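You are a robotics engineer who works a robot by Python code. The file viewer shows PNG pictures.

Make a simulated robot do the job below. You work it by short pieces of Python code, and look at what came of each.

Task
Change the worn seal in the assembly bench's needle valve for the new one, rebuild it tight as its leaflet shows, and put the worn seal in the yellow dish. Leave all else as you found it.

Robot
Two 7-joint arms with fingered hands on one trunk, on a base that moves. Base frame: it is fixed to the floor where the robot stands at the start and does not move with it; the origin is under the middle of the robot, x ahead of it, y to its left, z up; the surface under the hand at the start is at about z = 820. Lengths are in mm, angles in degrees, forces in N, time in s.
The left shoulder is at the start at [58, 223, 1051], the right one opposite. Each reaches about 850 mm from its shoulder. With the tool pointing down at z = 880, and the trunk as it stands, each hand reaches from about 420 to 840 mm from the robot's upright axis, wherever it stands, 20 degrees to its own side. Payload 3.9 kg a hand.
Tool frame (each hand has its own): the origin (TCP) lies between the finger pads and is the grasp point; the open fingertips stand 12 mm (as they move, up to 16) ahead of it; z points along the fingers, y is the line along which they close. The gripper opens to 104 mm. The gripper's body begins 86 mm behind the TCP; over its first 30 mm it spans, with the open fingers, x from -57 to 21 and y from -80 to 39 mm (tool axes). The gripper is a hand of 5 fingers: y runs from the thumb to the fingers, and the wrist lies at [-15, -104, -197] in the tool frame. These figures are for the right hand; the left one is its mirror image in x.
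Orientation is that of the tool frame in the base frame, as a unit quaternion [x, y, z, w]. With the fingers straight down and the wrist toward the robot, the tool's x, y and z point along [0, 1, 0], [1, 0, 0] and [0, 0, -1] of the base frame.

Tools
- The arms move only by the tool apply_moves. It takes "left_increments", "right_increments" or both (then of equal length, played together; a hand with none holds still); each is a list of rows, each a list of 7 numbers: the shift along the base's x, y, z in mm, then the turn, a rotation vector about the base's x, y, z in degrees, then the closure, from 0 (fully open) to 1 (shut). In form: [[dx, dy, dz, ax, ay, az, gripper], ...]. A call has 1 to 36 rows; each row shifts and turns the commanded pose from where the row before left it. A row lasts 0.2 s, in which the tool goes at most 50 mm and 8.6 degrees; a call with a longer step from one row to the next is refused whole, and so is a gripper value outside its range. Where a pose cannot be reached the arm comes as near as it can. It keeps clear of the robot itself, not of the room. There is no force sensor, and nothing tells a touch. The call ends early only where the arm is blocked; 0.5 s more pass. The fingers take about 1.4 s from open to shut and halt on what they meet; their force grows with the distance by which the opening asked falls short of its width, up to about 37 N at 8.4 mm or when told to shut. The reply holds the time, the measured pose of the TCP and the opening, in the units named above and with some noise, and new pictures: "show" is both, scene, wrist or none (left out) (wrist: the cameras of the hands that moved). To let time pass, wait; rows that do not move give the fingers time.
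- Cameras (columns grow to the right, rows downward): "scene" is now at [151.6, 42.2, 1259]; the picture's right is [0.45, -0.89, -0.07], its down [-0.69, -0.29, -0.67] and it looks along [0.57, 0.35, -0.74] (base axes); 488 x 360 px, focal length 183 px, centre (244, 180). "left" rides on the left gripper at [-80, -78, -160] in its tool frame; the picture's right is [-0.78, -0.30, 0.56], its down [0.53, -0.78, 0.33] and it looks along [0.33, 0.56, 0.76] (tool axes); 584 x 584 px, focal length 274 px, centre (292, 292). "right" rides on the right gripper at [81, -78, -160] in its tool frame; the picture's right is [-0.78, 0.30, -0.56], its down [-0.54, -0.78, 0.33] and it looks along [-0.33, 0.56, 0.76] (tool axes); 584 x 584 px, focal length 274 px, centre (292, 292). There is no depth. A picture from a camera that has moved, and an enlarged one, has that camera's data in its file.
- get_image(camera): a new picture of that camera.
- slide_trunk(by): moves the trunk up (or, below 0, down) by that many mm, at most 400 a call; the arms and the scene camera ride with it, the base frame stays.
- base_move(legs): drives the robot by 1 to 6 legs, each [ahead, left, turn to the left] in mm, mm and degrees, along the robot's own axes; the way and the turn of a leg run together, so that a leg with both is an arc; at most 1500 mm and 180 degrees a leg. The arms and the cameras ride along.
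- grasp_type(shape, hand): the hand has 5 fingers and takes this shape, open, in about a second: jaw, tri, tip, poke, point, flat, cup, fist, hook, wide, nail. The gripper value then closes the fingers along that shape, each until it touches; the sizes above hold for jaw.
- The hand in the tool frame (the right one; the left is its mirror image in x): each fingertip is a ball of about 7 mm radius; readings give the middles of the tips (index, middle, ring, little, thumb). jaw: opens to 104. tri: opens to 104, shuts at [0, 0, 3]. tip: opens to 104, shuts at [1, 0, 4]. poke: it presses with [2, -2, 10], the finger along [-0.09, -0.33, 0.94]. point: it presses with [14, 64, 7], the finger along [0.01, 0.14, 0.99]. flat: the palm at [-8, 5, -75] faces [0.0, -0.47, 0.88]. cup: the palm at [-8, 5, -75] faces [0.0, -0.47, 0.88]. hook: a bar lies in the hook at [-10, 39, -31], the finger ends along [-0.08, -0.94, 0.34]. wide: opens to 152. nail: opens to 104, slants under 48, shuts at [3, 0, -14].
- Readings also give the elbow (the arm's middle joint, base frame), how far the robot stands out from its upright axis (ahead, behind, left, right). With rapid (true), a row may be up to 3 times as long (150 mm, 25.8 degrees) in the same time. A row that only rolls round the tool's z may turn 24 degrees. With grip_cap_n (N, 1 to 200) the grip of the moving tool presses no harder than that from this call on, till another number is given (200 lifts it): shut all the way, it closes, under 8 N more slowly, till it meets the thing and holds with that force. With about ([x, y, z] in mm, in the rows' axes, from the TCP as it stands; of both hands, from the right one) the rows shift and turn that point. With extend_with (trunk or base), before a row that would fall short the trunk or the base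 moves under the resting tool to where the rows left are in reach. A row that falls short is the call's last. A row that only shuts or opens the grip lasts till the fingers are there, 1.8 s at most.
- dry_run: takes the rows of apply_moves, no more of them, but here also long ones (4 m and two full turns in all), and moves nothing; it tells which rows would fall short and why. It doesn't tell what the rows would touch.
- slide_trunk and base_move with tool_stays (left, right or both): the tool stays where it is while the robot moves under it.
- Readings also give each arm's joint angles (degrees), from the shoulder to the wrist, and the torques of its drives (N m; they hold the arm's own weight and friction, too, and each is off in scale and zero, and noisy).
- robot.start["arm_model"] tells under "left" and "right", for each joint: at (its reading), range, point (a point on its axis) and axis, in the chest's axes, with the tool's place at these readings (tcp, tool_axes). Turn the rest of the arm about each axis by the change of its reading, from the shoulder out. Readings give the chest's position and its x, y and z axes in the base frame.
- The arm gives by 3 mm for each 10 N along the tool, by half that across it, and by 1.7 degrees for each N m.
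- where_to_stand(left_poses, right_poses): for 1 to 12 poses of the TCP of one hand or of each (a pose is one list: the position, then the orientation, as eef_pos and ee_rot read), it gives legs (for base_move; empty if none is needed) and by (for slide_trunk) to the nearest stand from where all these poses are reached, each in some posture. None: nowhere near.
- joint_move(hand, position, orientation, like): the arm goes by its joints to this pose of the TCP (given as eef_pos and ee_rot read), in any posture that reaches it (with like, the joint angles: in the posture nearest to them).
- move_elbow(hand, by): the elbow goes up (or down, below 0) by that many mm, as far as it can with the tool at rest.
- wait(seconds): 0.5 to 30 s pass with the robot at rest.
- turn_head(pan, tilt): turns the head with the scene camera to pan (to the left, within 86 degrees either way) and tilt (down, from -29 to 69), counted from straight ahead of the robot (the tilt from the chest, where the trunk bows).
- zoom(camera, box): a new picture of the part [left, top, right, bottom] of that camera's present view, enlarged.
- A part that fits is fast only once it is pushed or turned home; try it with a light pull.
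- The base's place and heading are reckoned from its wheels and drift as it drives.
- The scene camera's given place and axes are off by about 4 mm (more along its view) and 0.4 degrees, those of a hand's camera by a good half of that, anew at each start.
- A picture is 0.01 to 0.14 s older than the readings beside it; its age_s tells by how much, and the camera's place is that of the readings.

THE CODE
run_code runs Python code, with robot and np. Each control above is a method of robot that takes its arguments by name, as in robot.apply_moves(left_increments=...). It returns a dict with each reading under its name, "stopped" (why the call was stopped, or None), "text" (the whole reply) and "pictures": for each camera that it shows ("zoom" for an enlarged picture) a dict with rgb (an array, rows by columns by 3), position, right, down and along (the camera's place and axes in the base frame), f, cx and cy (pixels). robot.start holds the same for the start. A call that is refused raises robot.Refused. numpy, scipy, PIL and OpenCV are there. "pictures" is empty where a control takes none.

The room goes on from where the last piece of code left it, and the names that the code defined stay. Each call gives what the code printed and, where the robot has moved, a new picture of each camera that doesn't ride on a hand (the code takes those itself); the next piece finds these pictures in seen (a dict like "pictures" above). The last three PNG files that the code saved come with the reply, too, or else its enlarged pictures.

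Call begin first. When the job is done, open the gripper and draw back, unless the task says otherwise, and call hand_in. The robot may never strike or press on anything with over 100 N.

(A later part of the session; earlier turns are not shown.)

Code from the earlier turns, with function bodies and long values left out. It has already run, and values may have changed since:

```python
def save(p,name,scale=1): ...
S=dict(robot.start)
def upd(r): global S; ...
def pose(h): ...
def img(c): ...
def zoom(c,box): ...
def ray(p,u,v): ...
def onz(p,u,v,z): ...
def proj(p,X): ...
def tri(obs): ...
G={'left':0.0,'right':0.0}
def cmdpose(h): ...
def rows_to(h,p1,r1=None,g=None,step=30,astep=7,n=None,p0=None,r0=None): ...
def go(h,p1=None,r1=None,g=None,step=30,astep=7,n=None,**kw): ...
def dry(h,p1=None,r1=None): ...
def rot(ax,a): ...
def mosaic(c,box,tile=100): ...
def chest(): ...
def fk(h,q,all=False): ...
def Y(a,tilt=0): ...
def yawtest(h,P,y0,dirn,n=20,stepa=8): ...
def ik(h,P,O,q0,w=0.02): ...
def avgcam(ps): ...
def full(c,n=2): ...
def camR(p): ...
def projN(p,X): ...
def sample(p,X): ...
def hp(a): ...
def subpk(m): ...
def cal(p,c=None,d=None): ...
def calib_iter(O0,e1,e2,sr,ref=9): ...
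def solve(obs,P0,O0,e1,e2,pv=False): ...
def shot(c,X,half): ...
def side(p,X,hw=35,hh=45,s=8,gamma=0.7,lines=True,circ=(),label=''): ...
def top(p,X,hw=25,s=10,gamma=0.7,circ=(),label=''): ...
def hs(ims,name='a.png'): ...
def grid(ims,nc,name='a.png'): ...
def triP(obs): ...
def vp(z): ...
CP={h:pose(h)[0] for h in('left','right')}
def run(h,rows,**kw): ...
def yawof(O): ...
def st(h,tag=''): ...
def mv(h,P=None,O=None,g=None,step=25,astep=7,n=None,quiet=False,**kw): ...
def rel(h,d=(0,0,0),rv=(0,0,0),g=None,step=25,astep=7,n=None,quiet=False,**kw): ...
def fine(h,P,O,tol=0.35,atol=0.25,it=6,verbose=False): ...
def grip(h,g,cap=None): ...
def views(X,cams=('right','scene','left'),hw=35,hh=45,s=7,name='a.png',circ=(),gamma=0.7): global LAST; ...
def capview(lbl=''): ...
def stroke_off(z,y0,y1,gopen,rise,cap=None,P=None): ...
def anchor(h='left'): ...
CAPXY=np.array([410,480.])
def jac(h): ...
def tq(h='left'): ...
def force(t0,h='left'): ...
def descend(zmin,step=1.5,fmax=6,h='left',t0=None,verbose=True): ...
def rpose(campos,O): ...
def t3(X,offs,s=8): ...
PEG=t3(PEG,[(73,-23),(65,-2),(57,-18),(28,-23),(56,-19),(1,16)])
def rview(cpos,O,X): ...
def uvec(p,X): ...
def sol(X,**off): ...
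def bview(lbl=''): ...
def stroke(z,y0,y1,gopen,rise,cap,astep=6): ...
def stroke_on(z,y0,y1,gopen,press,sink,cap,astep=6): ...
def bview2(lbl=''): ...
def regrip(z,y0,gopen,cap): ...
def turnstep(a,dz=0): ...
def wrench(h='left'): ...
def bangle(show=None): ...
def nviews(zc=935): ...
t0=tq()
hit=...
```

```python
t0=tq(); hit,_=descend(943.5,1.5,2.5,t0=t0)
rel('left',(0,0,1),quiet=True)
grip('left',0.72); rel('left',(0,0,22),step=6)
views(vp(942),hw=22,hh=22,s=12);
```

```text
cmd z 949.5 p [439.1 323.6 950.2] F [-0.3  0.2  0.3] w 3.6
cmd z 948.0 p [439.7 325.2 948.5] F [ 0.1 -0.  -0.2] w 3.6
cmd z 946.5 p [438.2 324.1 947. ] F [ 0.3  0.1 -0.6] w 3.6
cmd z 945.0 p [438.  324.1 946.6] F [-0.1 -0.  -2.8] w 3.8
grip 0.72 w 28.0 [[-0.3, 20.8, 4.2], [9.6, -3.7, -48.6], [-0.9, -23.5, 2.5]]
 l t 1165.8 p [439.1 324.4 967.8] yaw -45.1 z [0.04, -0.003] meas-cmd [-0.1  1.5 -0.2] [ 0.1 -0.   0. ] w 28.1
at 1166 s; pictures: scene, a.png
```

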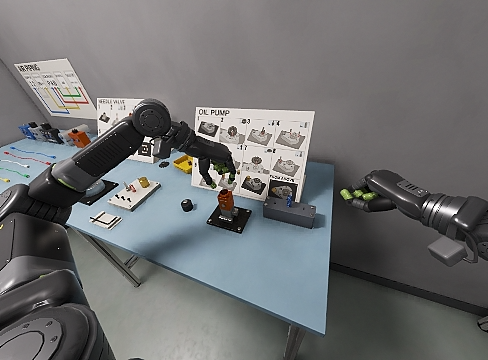

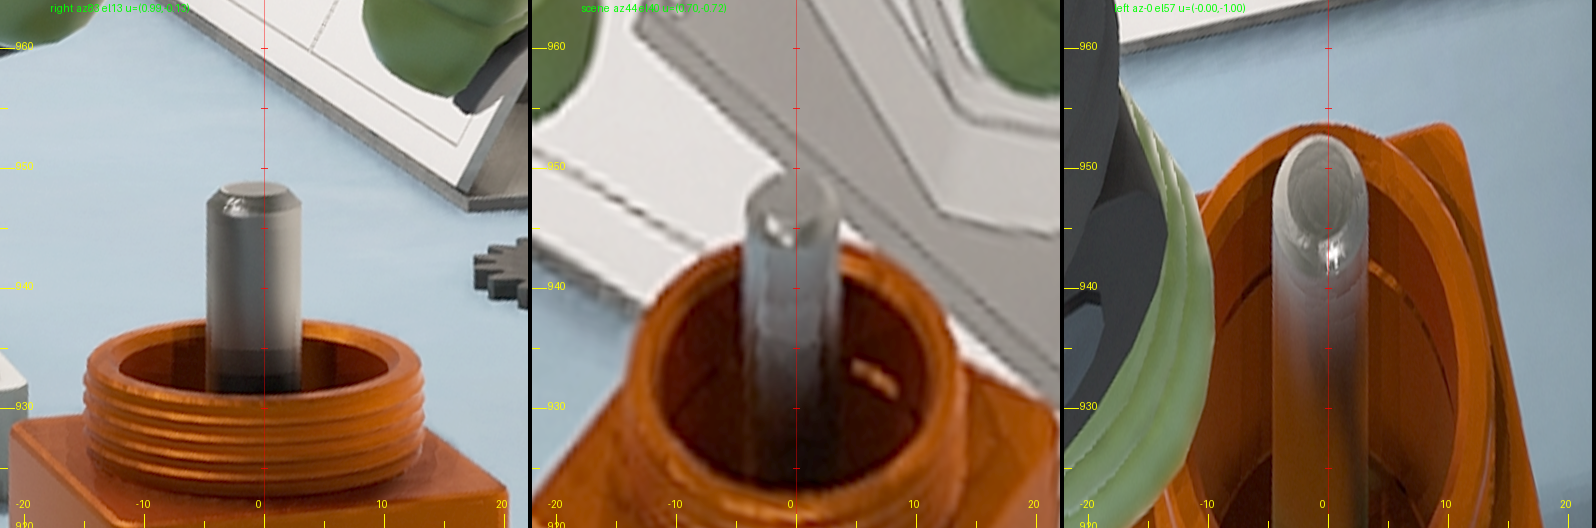

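```python
rel('left',(0,0,20)); anchor()
mv('left',np.r_[PEG[:2],985],Y(-45),g=0.68,step=22)
mv('left',np.r_[PEG[:2]+[0.5,0.5],925],Y(-45),step=12)
e=np.r_[PEG[:2]+[0.8,0.2],906.5]-pose('left')[0]; rel('left',e,step=5)
views(PEG+[0,0,24],hw=25,hh=22,s=12);
```

```text
l t 1166.7 p [438.9 322.8 987.8] yaw -45.1 z [0.038, -0.002] meas-cmd [-0.3 -0.1 -0.2] [0.1 0.1 0. ] w 28.1
 l t 1169.1 p [527.9 162.7 985.6] yaw -44.8 z [0.002, -0.006] meas-cmd [0.6 2.1 0.6] [-0.3 -0.1  0.2] w 31.2
 l t 1170.7 p [529.2 162.4 926. ] yaw -44.8 z [0.004, -0.005] meas-cmd [1.4 1.3 1. ] [-0.3 -0.2  0.2] w 31.2
 l t 1172.0 p [526.  163.1 905.7] yaw -44.8 z [0.002, -0.006] meas-cmd [-0.7  3.6  0.2] [-0.3 -0.1  0.2] w 31.2
at 1172 s; pictures: scene, a.png
```

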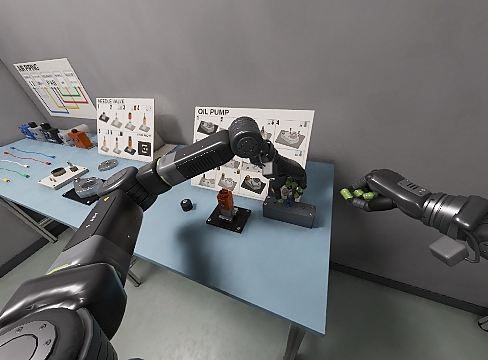

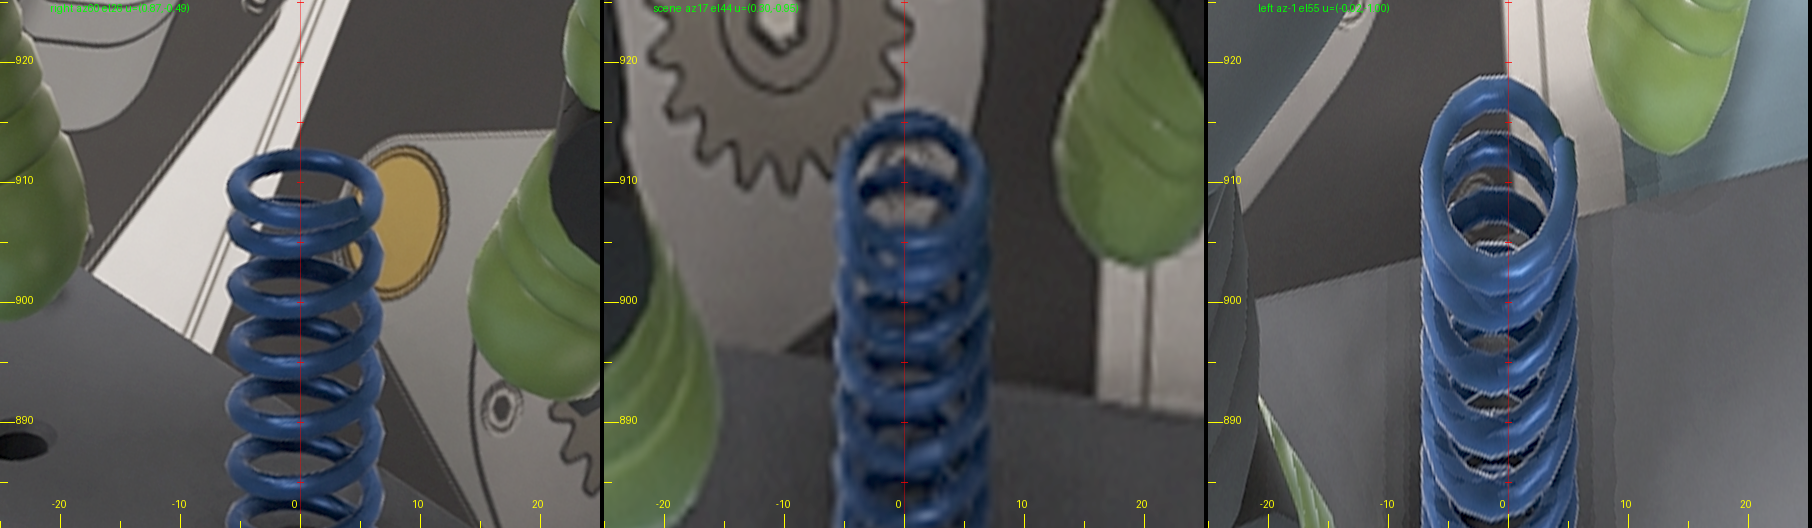

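```python
rel('left',(1.2,-1.4,0.6))
views(PEG+[0,0,24],hw=25,hh=18,s=12);
```

```text
l t 1172.5 p [528.  160.  906.3] yaw -44.8 z [0.002, -0.004] meas-cmd [0.1 1.9 0.2] [-0.2 -0.1  0.2] w 31.2
at 1173 s; pictures: scene, a.png
```

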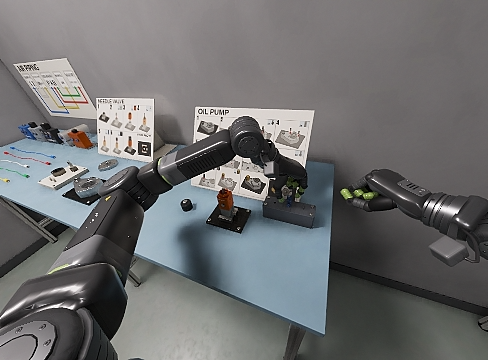

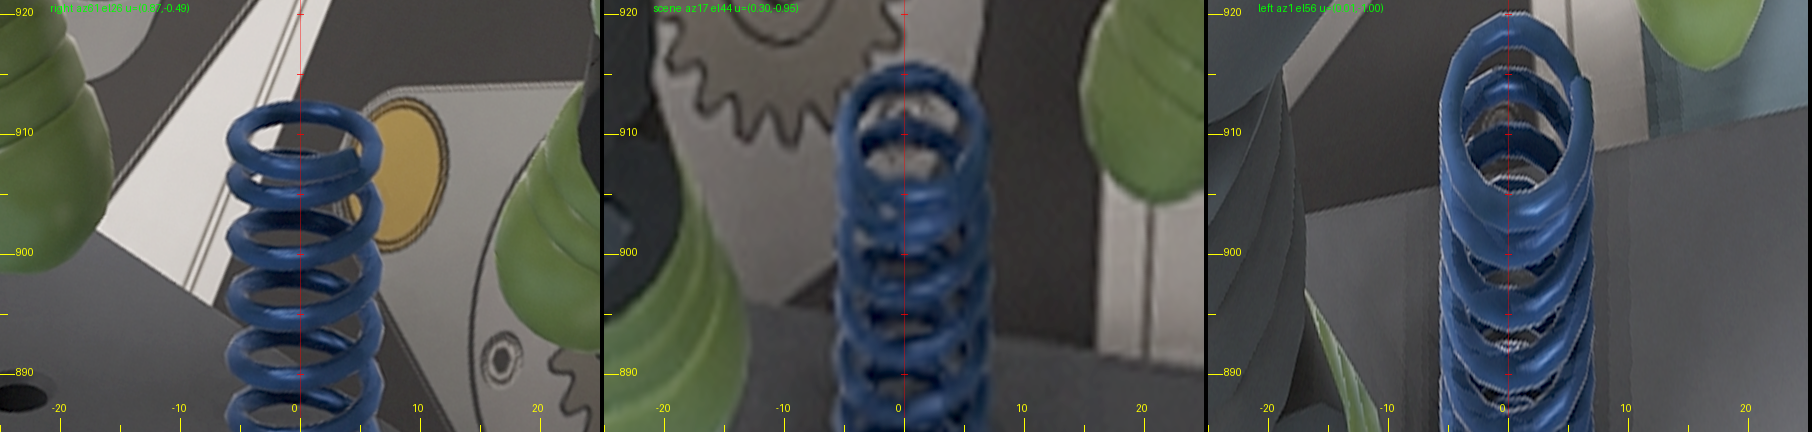

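```python
grip('left',1.0,cap=8); st('left')
rel('left',(0,0,15),step=3)
i1=views(PEG+[0,0,22],('right','scene'),hw=20,hh=34,s=9,name=None)
if S['left_grip_width']>5:
    rel('left',(0,0,85),step=12); anchor()
    mv('left',vp(1006),Y(-45),step=14)
    mv('left',vp(992),Y(-45),step=4)
i2=views(vp(968),hw=20,hh=34,s=9,name=None)
hs(i1+i2)
```

```text
grip 1.0 w 8.4 [[-1.2, 10.4, 4.2], [9.5, -3.6, -49.1], [0.1, -14.2, 3.5]]
 l t 1173.8 p [528.  159.9 906.4] yaw -44.8 z [0.002, -0.006] meas-cmd [0.1 1.8 0.3] [-0.3 -0.1  0.2] w 8.4
 l t 1175.2 p [529.4 160.5 920.1] yaw -44.8 z [0.004, -0.005] meas-cmd [ 1.5  2.4 -1. ] [-0.3 -0.2  0.2] w 6.3
 l t 1177.3 p [ 529.   159.1 1005.9] yaw -44.8 z [0.002, -0.006] meas-cmd [ 1.1  1.  -0.2] [-0.3 -0.1  0.2] w 6.3
 l t 1180.7 p [ 439.4  325.2 1006.3] yaw -45.0 z [-0.001, 0.002] meas-cmd [-1.8  1.3  0.3] [0.1 0.  0. ] w 6.3
 l t 1181.7 p [440.  327.2 990.8] yaw -45.0 z [-0.001, 0.002] meas-cmd [-1.2  3.3 -1.2] [0.1 0.  0. ] w 6.3
at 1182 s; pictures: scene, a.png
```

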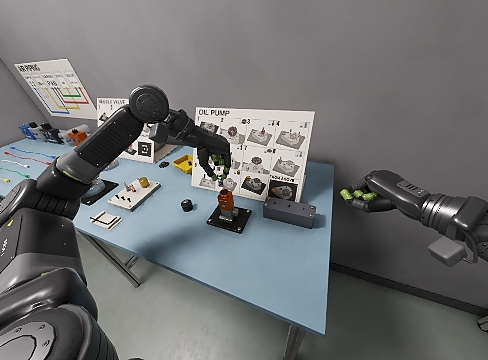

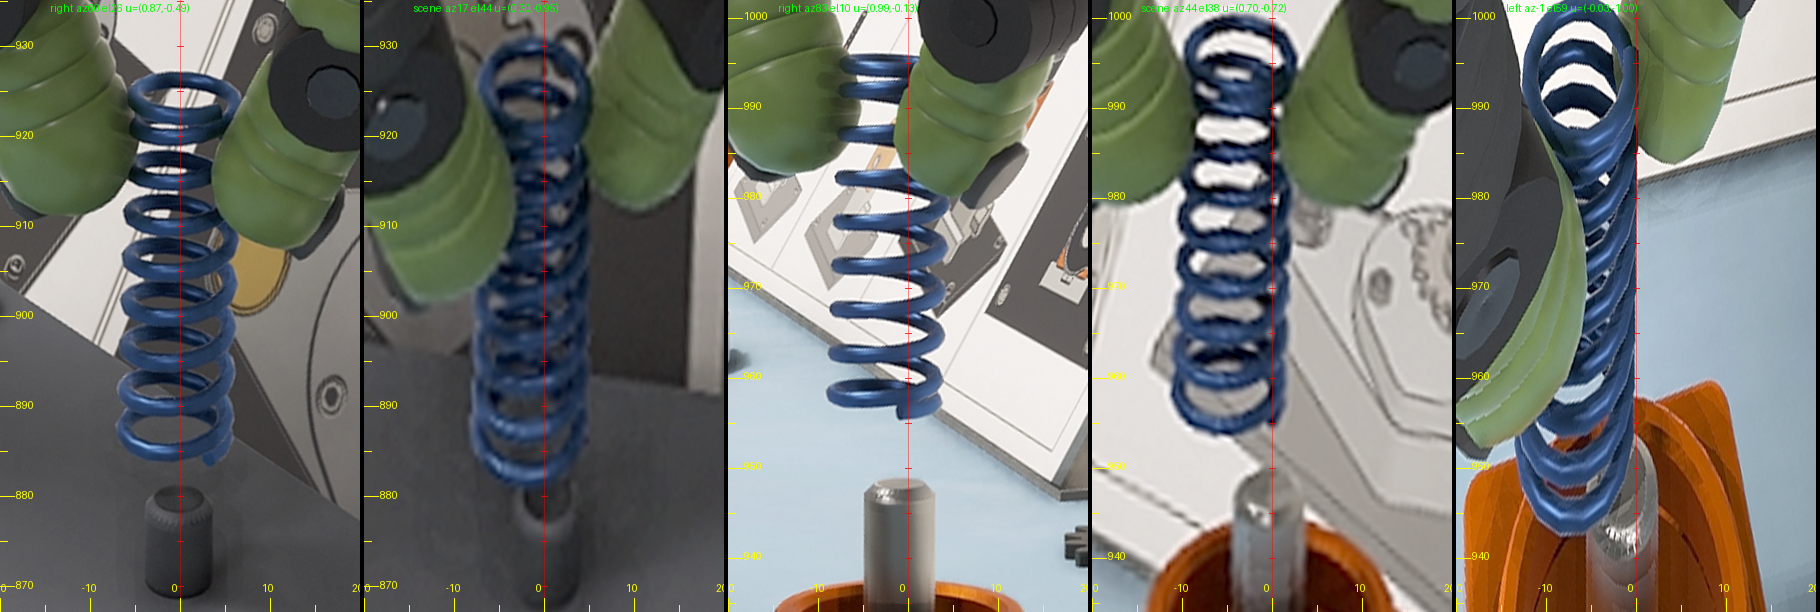

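```python
rel('left',(-0.2,-4.2,-3),(-1.15,-2.0,0),n=3); rel('left',(0,0,-2))
views(vp(965),hw=16,hh=30,s=13);
```

```text
l t 1182.8 p [439.8 321.6 989.5] yaw -44.9 z [0.036, -0.018] meas-cmd [-1.2  1.9  0.5] [ 0.1 -0.   0.1] w 7.5
 l t 1183.4 p [440.5 321.4 986.8] yaw -45.0 z [0.035, -0.018] meas-cmd [-0.5  1.7 -0.2] [ 0.1 -0.   0. ] w 7.5
at 1183 s; pictures: scene, a.png
```

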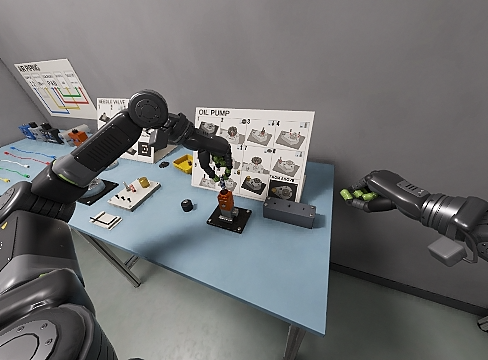

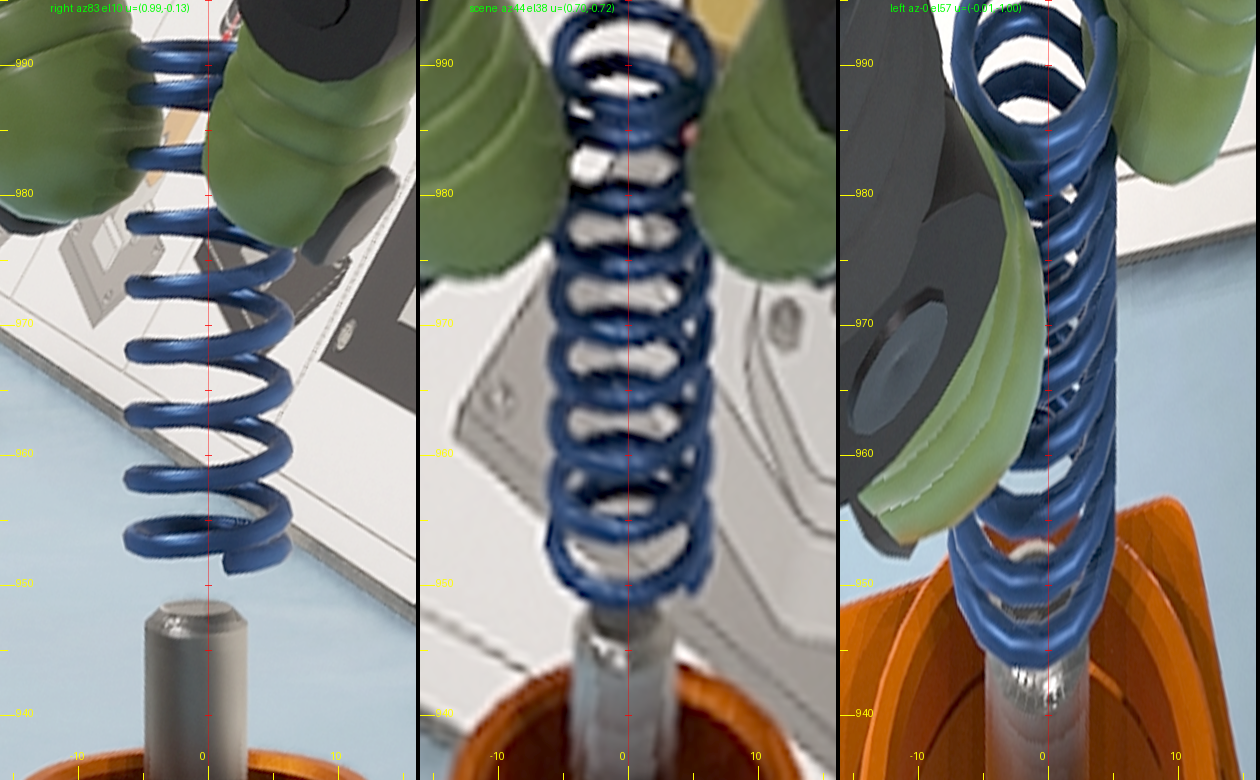

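```python
rel('left',(-0.8,-0.1,-2)); t0=tq()
hit,_=descend(CP['left'][2]-7.5,1.5,2.5,t0=t0)
views(vp(960),hw=16,hh=28,s=13);
```

```text
l t 1183.9 p [440.5 320.9 984.5] yaw -45.0 z [0.035, -0.018] meas-cmd [ 0.3  1.3 -0.5] [ 0.1 -0.   0. ] w 7.5
cmd z 983.5 p [439.7 321.3 983.6] F [ 0.2  0.1 -0.1] w 7.5
cmd z 982.0 p [439.3 320.4 982.5] F [-0.1  0.1  0.5] w 7.4
cmd z 980.5 p [439.1 320.7 980.9] F [ 0.4  0.3 -0.1] w 7.4
cmd z 979.0 p [439.9 319.5 978.8] F [-0.   0.1 -0.2] w 8.2
cmd z 977.5 p [439.8 319.4 978.8] F [-0.3  0.6  0.5] w 8.2
at 1187 s; pictures: scene, a.png
```

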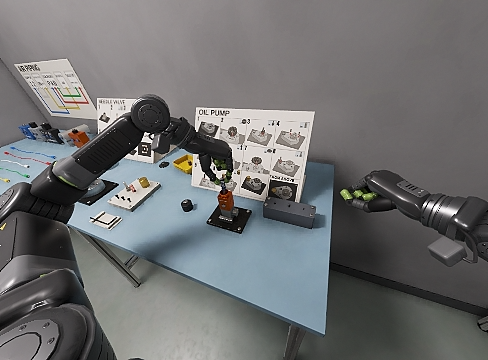

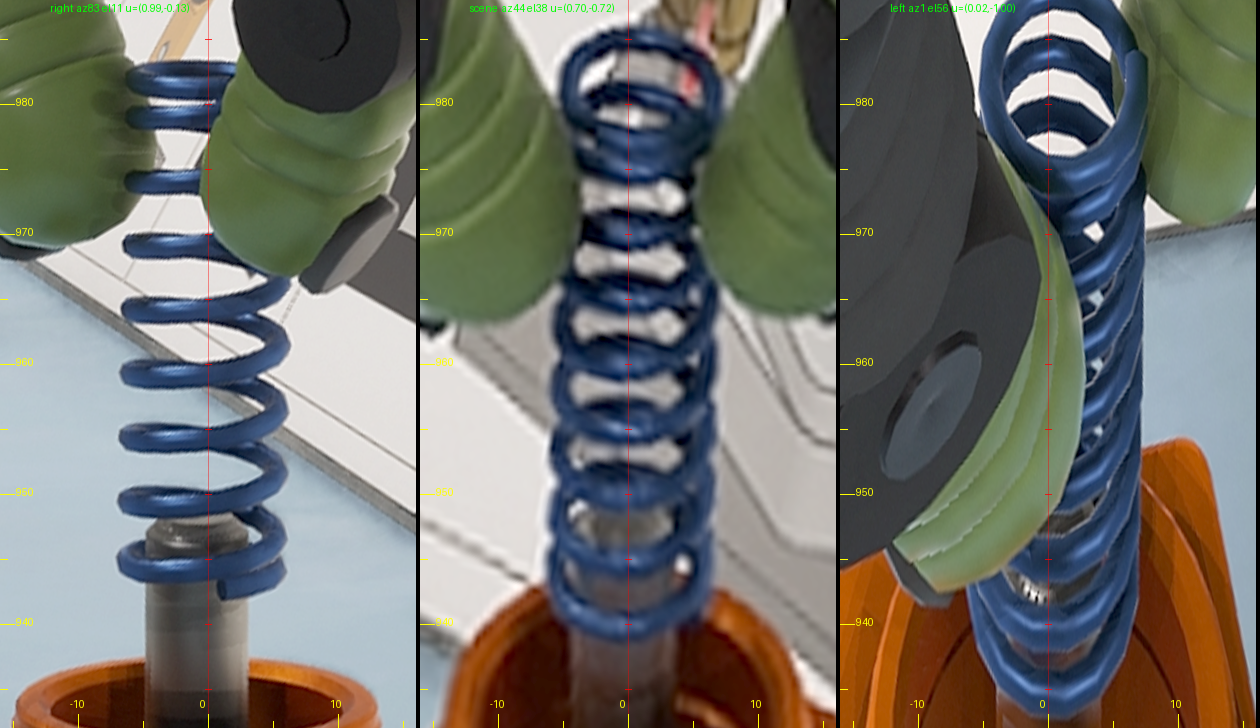

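```python
rel('left',(-0.5,0.9,-3))
hit,_=descend(951,3,3,t0=t0); t0=tq()
if not hit: hit,_=descend(944,1.5,2.2,t0=t0)
i1=views(vp(942),('right','scene'),hw=20,hh=20,s=10,name=None)
hs(i1)
```

```text
l t 1187.5 p [439.8 320.8 975.5] yaw -45.0 z [0.038, -0.019] meas-cmd [0.1 0.3 1. ] [ 0.1 -0.2  0. ] w 8.2
cmd z 971.5 p [438.3 321.1 971.6] F [-0.   0.4 -0.3] w 8.2
cmd z 968.5 p [438.8 321.8 966.9] F [-0.2  0.9  0.2] w 8.2
cmd z 965.5 p [438.6 321.7 964.6] F [-0.2  0.7 -0.3] w 8.2
cmd z 962.5 p [437.1 321.  962.3] F [-0.7  0.8  0.1] w 8.2
cmd z 959.5 p [437.7 322.  959.7] F [-0.9  1.6  0.2] w 8.3
cmd z 956.5 p [437.3 321.9 956.1] F [-0.1  0.4 -0.4] w 8.1
cmd z 953.5 p [438.7 322.1 953.5] F [-0.6  1.3 -0.2] w 8.1
cmd z 952.0 p [436.5 319.9 952.3] F [ 0.6 -1.  -0.1] w 8.1
cmd z 950.5 p [439.2 320.8 950.9] F [ 0.  -0.3  0.4] w 8.1
cmd z 949.0 p [438.5 321.  949.2] F [ 0.3 -0.9  0.4] w 8.0
cmd z 947.5 p [438.9 322.2 947.3] F [ 0.  -0.3  0.3] w 7.9
cmd z 946.0 p [439.5 321.3 946.7] F [-0.1 -0.3  0.2] w 7.9
cmd z 944.5 p [438.9 321.3 945.3] F [-0.4 -0.2 -0.9] w 7.9
at 1195 s; pictures: scene, a.png
```

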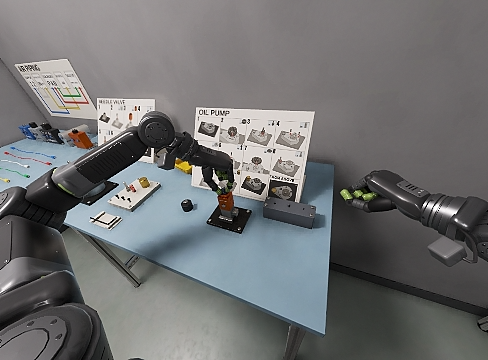

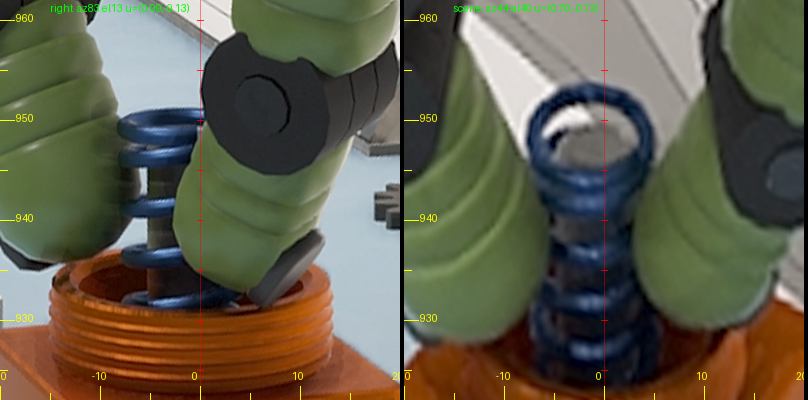

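```python
rel('left',(0,0,1),quiet=True)
grip('left',0.68); rel('left',(0,0,28),step=6)
i1=views(vp(942),hw=20,hh=20,s=10,name=None)
rel('left',(0,0,25)); anchor()
upd(robot.grasp_type(shape='tri',hand='left')); G['left']=0
mv('left',np.r_[CAPXY,985],Y(-20),g=0.42)
mv('left',np.r_[CAPXY,885],Y(-20),step=20)
p=shot('left',np.r_[CAPXY,845],35)
hs(i1+[top(p,np.r_[CAPXY,855.5],25,8,circ=[7]),top(shot('scene',np.r_[CAPXY,845],35),np.r_[CAPXY,855.5],25,8,circ=[7])])
```

```text
grip 0.68 w 33.3 [[0.0, 24.0, 3.7], [7.8, -3.1, -47.7], [-0.3, -24.7, 3.4]]
 l t 1198.9 p [440.  322.1 973.4] yaw -45.1 z [0.036, -0.02] meas-cmd [ 0.3  1.6 -0.1] [ 0.  -0.1 -0.1] w 33.3
 l t 1199.9 p [441.2 323.5 999.1] yaw -44.8 z [0.036, -0.018] meas-cmd [1.5 3.  0.6] [ 0.1 -0.   0.2] w 33.3
 l t 1202.8 p [408.1 478.3 982. ] yaw -20.0 z [0.0, 0.0] meas-cmd [-1.9 -1.7 -3. ] [ 0. -0.  0.] w 60.9
 l t 1204.1 p [406.5 480.5 884.1] yaw -20.2 z [-0.002, -0.001] meas-cmd [-3.5  0.5 -0.9] [-0.1  0.1 -0.2] w 60.9
at 1204 s; pictures: scene
```

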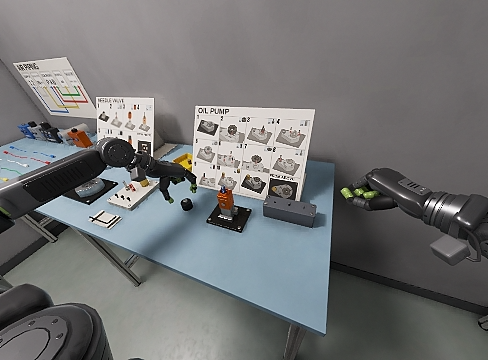

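View /workdir/runs/start0/a.png

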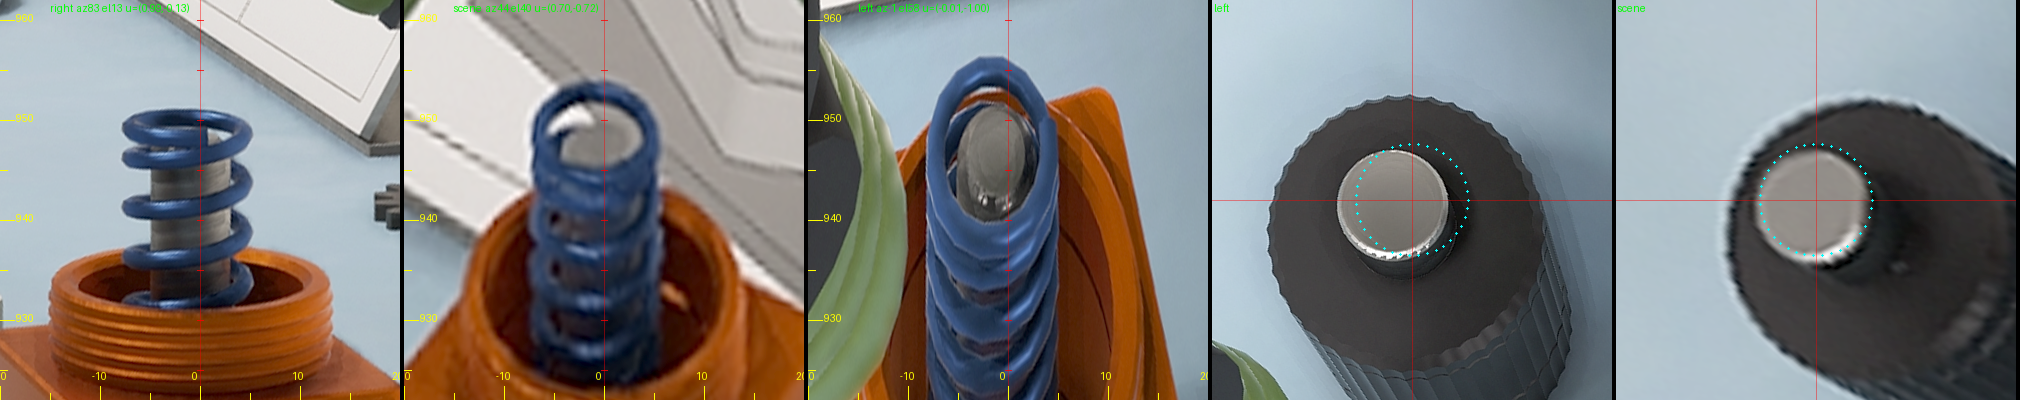

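```python
tgt=np.array([409.3,481.7,839.])
rel('left',tgt-pose('left')[0],step=9)
e=tgt-pose('left')[0]
if np.linalg.norm(e)>1.3: rel('left',0.7*e)
grip('left',1.0,cap=15); st('left')
rel('left',(0,0,10),step=3); rel('left',(0,0,150),step=22); anchor()
mv('left',vp(1000),Y(-20),step=20)
mv('left',vp(978),Y(-20),step=6)
views(vp(958),hw=26,hh=42,s=9);
```

```text
l t 1205.7 p [409.  480.6 839.1] yaw -20.2 z [-0.002, -0.001] meas-cmd [-3.8 -0.6 -0.8] [-0.1  0.1 -0.2] w 60.9
grip 1.0 w 27.7 [[-8.7, 18.1, 3.0], [8.2, 19.8, 4.0], [0.4, -23.6, 2.9]]
 l t 1207.4 p [408.7 480.7 839.1] yaw -20.2 z [-0.002, -0.001] meas-cmd [-4.1 -0.5 -0.8] [-0.1  0.1 -0.2] w 27.7
 l t 1208.7 p [409.9 480.1 847.5] yaw -20.2 z [-0.002, -0.001] meas-cmd [-2.9 -1.1 -2.4] [-0.1  0.1 -0.2] w 26.1
 l t 1210.5 p [ 406.6  480.1 1000.2] yaw -20.1 z [0.0, 0.0] meas-cmd [-6.2 -1.1  0.3] [ 0.  -0.  -0.1] w 25.5
 l t 1212.8 p [445.1 323.6 997.7] yaw -20.1 z [0.0, 0.0] meas-cmd [ 3.9 -0.3 -2.3] [ 0.   0.  -0.1] w 25.5
 l t 1214.1 p [445.7 323.2 977.7] yaw -20.1 z [0.0, 0.0] meas-cmd [ 4.5 -0.7 -0.3] [ 0.   0.  -0.1] w 25.8
at 1214 s; pictures: scene, a.png
```

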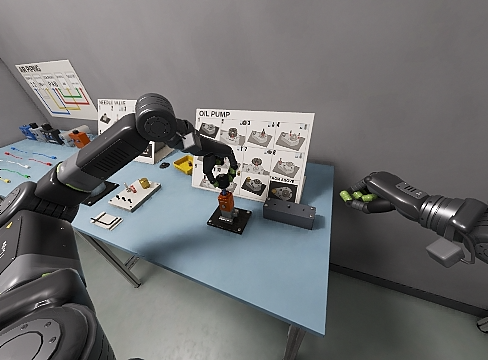

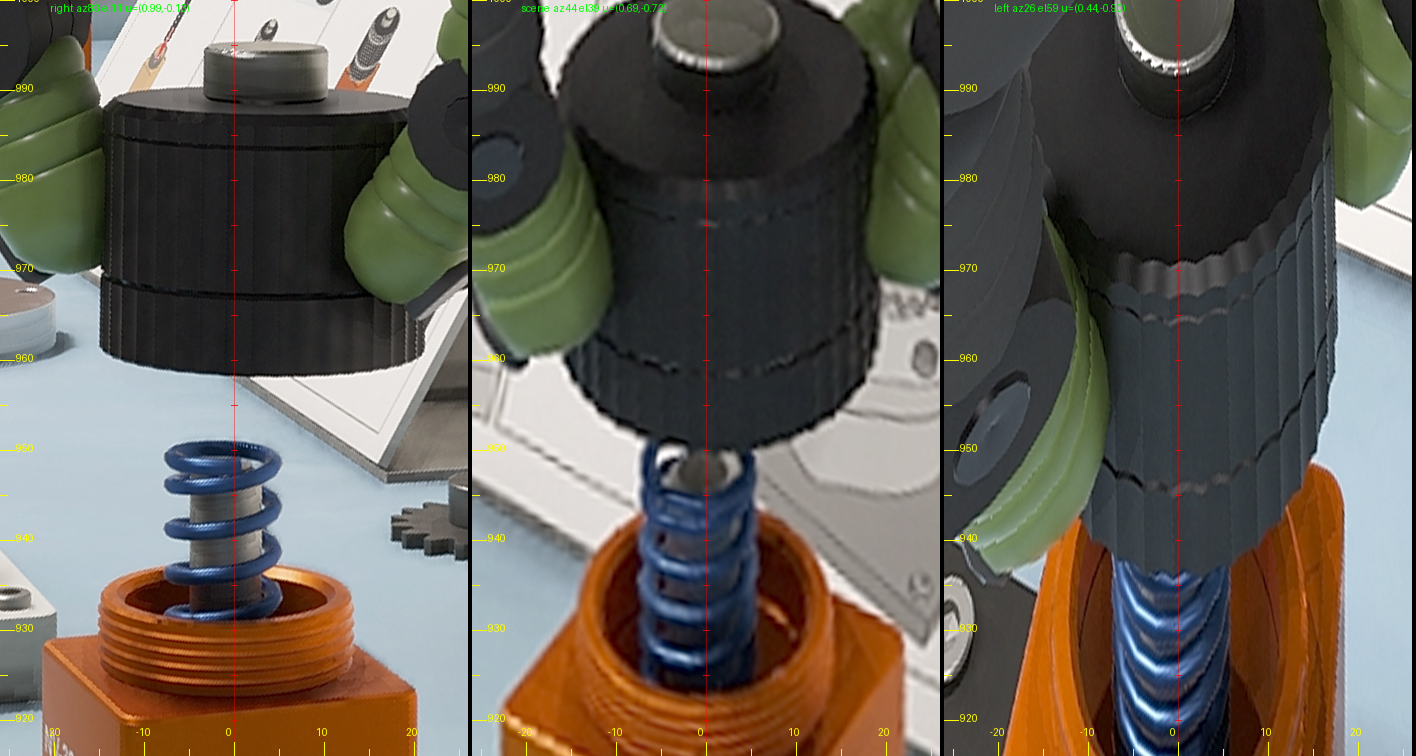

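```python
rel('left',(-4.2,-1.6,0),(0,-0.6,0),n=2)
rel('left',(0,0,0),(0,0,40))
rel('left',(0,0,-20),step=4); t0=tq()
views(vp(945),hw=26,hh=32,s=10);
```

```text
l t 1214.9 p [441.1 322.  977.2] yaw -20.1 z [0.008, 0.003] meas-cmd [ 4.1 -0.3 -0.8] [ 0.2  0.2 -0.1] w 25.8
 l t 1216.7 p [440.6 322.8 978.4] yaw 20.0 z [0.01, 0.003] meas-cmd [3.6 0.5 0.4] [-0.2 -0.1 -0.1] w 25.8
 l t 1217.9 p [439.9 322.8 958. ] yaw 19.8 z [0.01, 0.003] meas-cmd [ 2.9  0.5 -0. ] [-0.2 -0.1 -0.2] w 25.8
at 1218 s; pictures: scene, a.png
```

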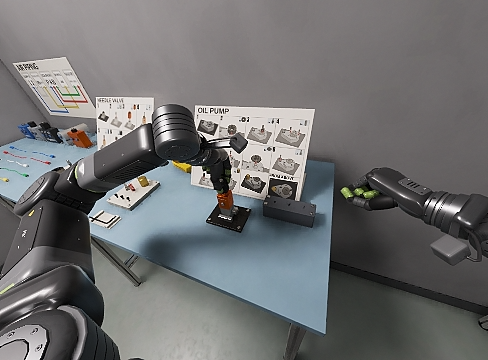

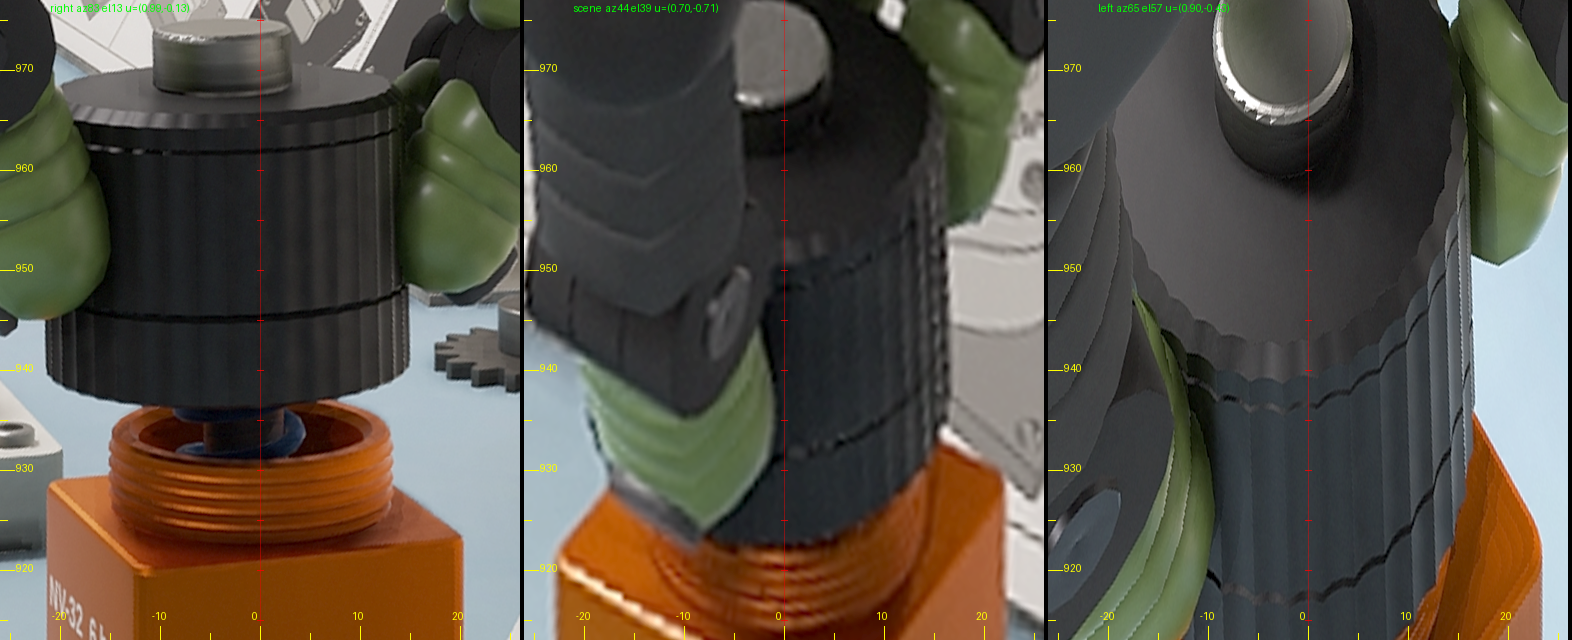

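```python
rel('left',(2.1,0.5,-2),(0,0.7,0),n=2); rel('left',(0,0,-2)); t0=tq()
views(vp(945),hw=26,hh=32,s=10);
```

```text
l t 1218.7 p [441.9 321.4 955.5] yaw 19.8 z [-0.005, 0.006] meas-cmd [ 2.8 -1.4 -0.5] [-0.   0.1 -0.2] w 25.8
 l t 1219.2 p [441.7 322.4 952.7] yaw 19.8 z [-0.005, 0.006] meas-cmd [ 2.6 -0.4 -1.3] [-0.   0.1 -0.2] w 25.8
at 1219 s; pictures: scene, a.png
```

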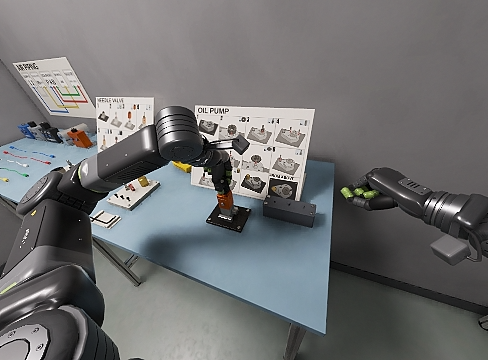

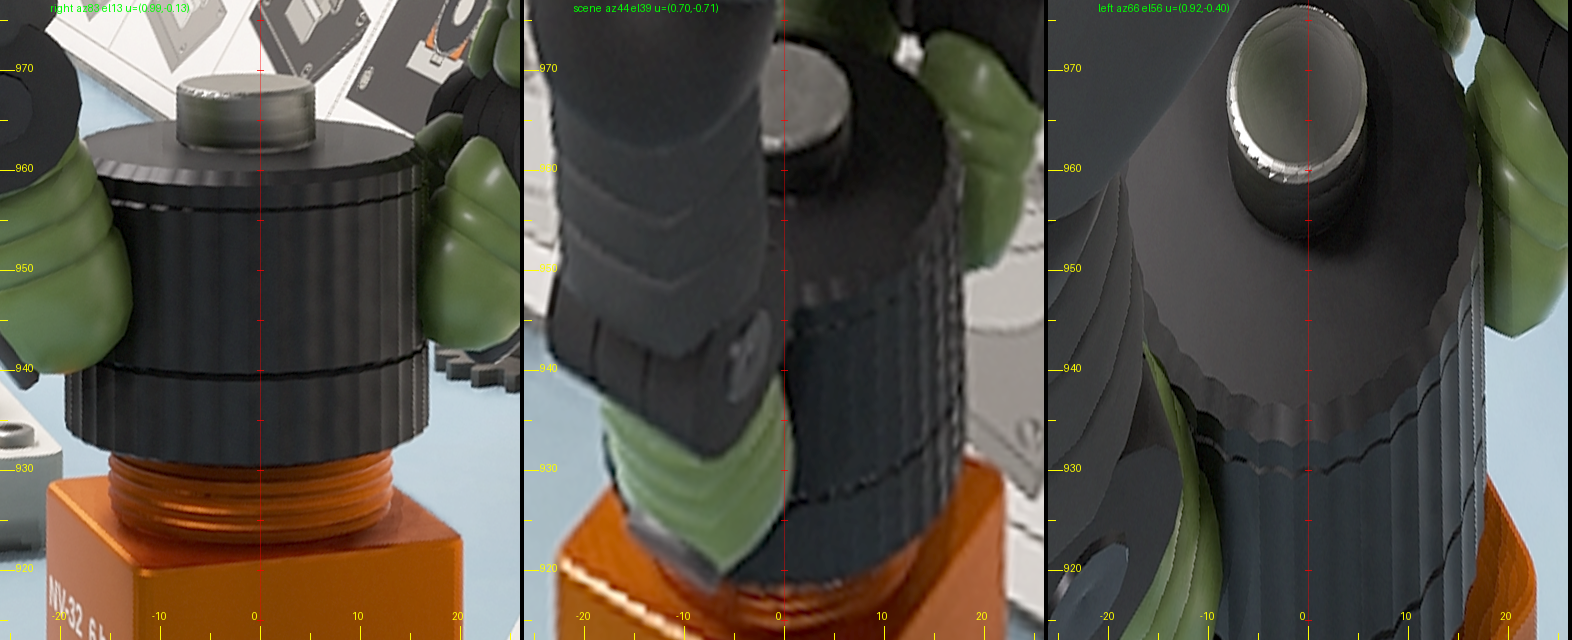

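```python
def cview(lbl=''): return side(shot('right',vp(940),36),vp(940),26,28,7,label=lbl)
rel('left',(0.2,0.3,-1.5))
hit,_=descend(942,1.5,4,t0=t0)
ims=[cview('set')]
rel('left',(0,0,-0.4),(0,0,-115),astep=5); print(force(t0)); cdone=115
ims.append(cview(str(cdone)))
hs(ims)
```

```text
l t 1219.7 p [442.7 321.3 950.3] yaw 19.8 z [-0.005, 0.006] meas-cmd [ 3.4 -1.8 -2.2] [-0.   0.1 -0.2] w 25.8
cmd z 951.0 p [442.9 321.6 949.8] F [-0.1  0.1  0.2] w 25.8
cmd z 949.5 p [443.2 323.  948.8] F [-1.6  0.1  0.7] w 25.7
cmd z 948.0 p [443.3 322.7 948.3] F [-0.9 -1.8 -2.2] w 26.0
cmd z 946.5 p [442.2 323.1 948.8] F [ 0.9  0.  -5.3] w 26.1
 l t 1226.7 p [439.  322.3 947. ] yaw -94.6 z [0.002, 0.002] meas-cmd [-0.3 -0.8  0.9] [0.1 0.3 0.4] w 25.2
[ 5.2 -2.3  1.1]
at 1227 s; pictures: scene, a.png
```

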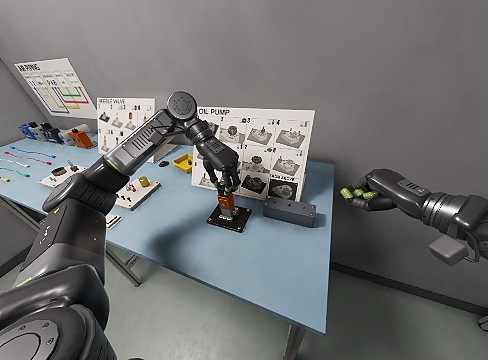

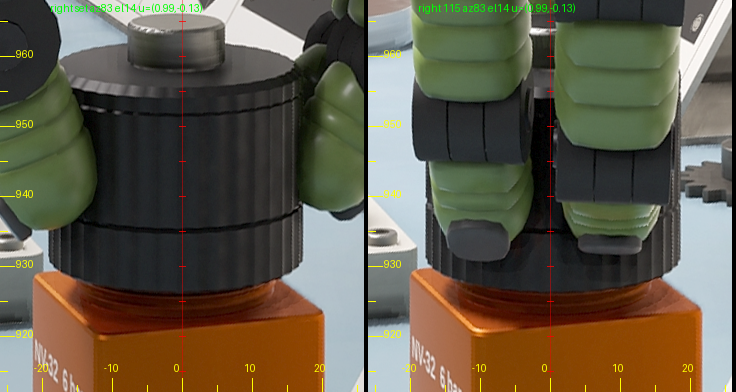

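```python
t0=tq(); rel('left',(0,0,4.5)); F=force(t0); print(F)
ims=[cview('pull')]
rel('left',(0,0,-4))
hs(ims)
```

```text
l t 1227.5 p [438.3 323.  949. ] yaw -95.0 z [0.0, -0.0] meas-cmd [-1.  -0.1 -1.6] [-0.1  0.5 -0. ] w 24.6
[-0.4  1.5  7.1]
 l t 1228.1 p [440.8 323.  947.7] yaw -95.0 z [0.006, -0.004] meas-cmd [ 1.5 -0.1  1.1] [-0.3  0.1 -0. ] w 24.6
at 1228 s; pictures: scene, a.png
```

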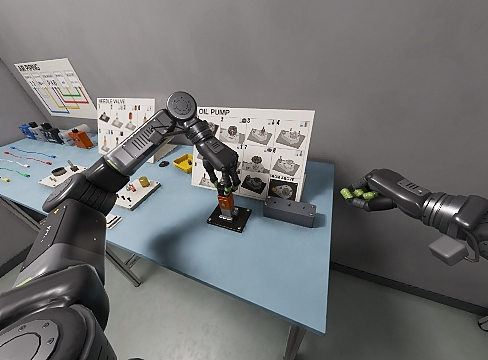

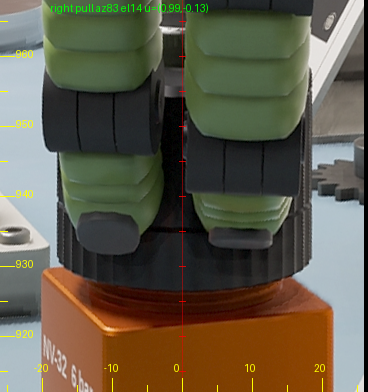

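```python
ims=[]
while cdone<950:
    stroke_on(947.5-cdone/360*1.5,25,-95,0.42,0.8,0.5,15); cdone+=120
    print(cdone,tq()[4:],[S['left_fingertips'][i] for i in (0,1,4)])
    ims.append(side(shot('right',vp(930),25),vp(930),26,16,8,label=str(cdone)))
grid(ims,4)
```

```text
l t 1234.7 p [440.7 324.7 946.8] yaw 25.3 z [-0.002, -0.006] meas-cmd [-0.3  0.6 -0.2] [-0.4  0.1  0.3] w 60.4
grip 1.0 w 27.2 [[-9.1, 19.8, 4.4], [8.7, 20.0, 4.2], [0.4, -22.8, 2.6]]
 l t 1241.8 p [441.6 324.2 945.3] yaw -94.7 z [-0.002, -0.008] meas-cmd [ 0.6  0.1 -0.4] [-0.5  0.1  0.3] w 26.7
235 [0.2 0.2 0. ] [[-9.6, 20.1, 4.4], [8.7, 20.0, 4.2], [-0.7, -23.3, 3.0]]
 l t 1247.8 p [440.8 324.2 946.2] yaw 25.0 z [0.0, 0.0] meas-cmd [-0.2  0.1 -0.3] [ 0. -0.  0.] w 59.9
grip 1.0 w 26.7 [[-8.4, 19.7, 4.8], [8.8, 20.3, 4.0], [0.6, -23.0, 1.8]]
 l t 1254.7 p [441.1 323.3 945.8] yaw -95.0 z [-0.0, -0.002] meas-cmd [ 0.1 -0.8  0.6] [-0.1  0.  -0. ] w 24.5
355 [ 0.2 -0.5  0.1] [[-8.4, 19.7, 4.8], [8.8, 19.2, 4.7], [-1.4, -21.8, 2.6]]
 l t 1260.4 p [440.8 323.4 944.9] yaw 25.2 z [-0.003, 0.002] meas-cmd [-0.2 -0.7 -1.1] [0.1 0.2 0.2] w 61.2
grip 1.0 w 26.5 [[-9.2, 18.1, 4.0], [8.4, 19.1, 4.4], [-0.3, -22.8, 2.8]]
 l t 1267.5 p [439.1 323.4 946.2] yaw -95.0 z [-0.002, 0.0] meas-cmd [-1.9 -0.7  1.5] [ 0.   0.1 -0. ] w 27.3
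475 [0.4 0.4 0. ] [[-9.2, 18.1, 4.0], [9.5, 20.4, 4.3], [0.0, -23.1, 2.8]]
 l t 1273.3 p [442.  323.6 943.2] yaw 24.9 z [-0.007, -0.003] meas-cmd [ 1.  -0.5 -2.3] [-0.2  0.4 -0.1] w 59.8
grip 1.0 w 26.8 [[-9.0, 19.9, 4.3], [9.5, 20.0, 3.4], [-0.8, -21.6, 3.2]]
 l t 1280.7 p [440.2 322.8 943.5] yaw -95.0 z [0.01, -0.0] meas-cmd [-0.8 -1.3 -0.7] [-0.  -0.6 -0. ] w 27.4
595 [0.3 0.1 0.1] [[-9.2, 19.3, 4.5], [9.1, 19.8, 3.7], [0.1, -22.8, 2.9]]
 l t 1286.4 p [441.1 325.9 944.2] yaw 25.1 z [-0.01, -0.001] meas-cmd [ 0.1  1.8 -0.8] [-0.   0.6  0.1] w 60.9
grip 1.0 w 26.3 [[-8.7, 18.5, 4.5], [8.3, 18.0, 4.1], [0.0, -23.7, 3.6]]
 l t 1293.6 p [441.  323.1 944.1] yaw -94.9 z [0.004, 0.004] meas-cmd [-0.  -1.   0.4] [ 0.2 -0.2  0.1] w 25.5
715 [ 0.6 -0.8  0.2] [[-8.6, 19.7, 4.3], [9.4, 17.8, 3.6], [0.8, -23.9, 3.2]]
 l t 1299.0 p [441.6 323.4 944.6] yaw 25.2 z [-0.004, 0.005] meas-cmd [ 0.6 -0.7  0.1] [0.3 0.2 0.2] w 59.4
grip 1.0 w 29.1 [[-8.4, 20.5, 4.0], [9.4, 21.3, 4.7], [0.6, -22.4, 3.1]]
 l t 1305.8 p [440.9 324.4 944. ] yaw -95.0 z [0.008, -0.008] meas-cmd [-0.1  0.3  0.8] [-0.5 -0.4 -0. ] w 28.6
835 [ 0.4  0.8 -0. ] [[-9.6, 19.7, 4.0], [9.0, 19.9, 4.8], [-0.7, -22.4, 2.7]]
 l t 1311.7 p [441.1 320.5 945.2] yaw 25.1 z [-0.006, -0.001] meas-cmd [ 0.1 -3.6  1.2] [-0.1  0.3  0.1] w 59.8
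grip 1.0 w 29.4 [[-9.4, 20.0, 3.4], [8.4, 23.4, 3.9], [-0.4, -22.2, 1.8]]
 l t 1319.3 p [439.  323.6 945. ] yaw -94.9 z [0.006, -0.002] meas-cmd [-2.  -0.5  2.3] [-0.1 -0.3  0.1] w 27.7
955 [0.9 1.  0. ] [[-8.5, 19.0, 3.3], [9.1, 20.9, 2.5], [-0.9, -22.2, 3.5]]
at 1319 s; pictures: scene, a.png
```

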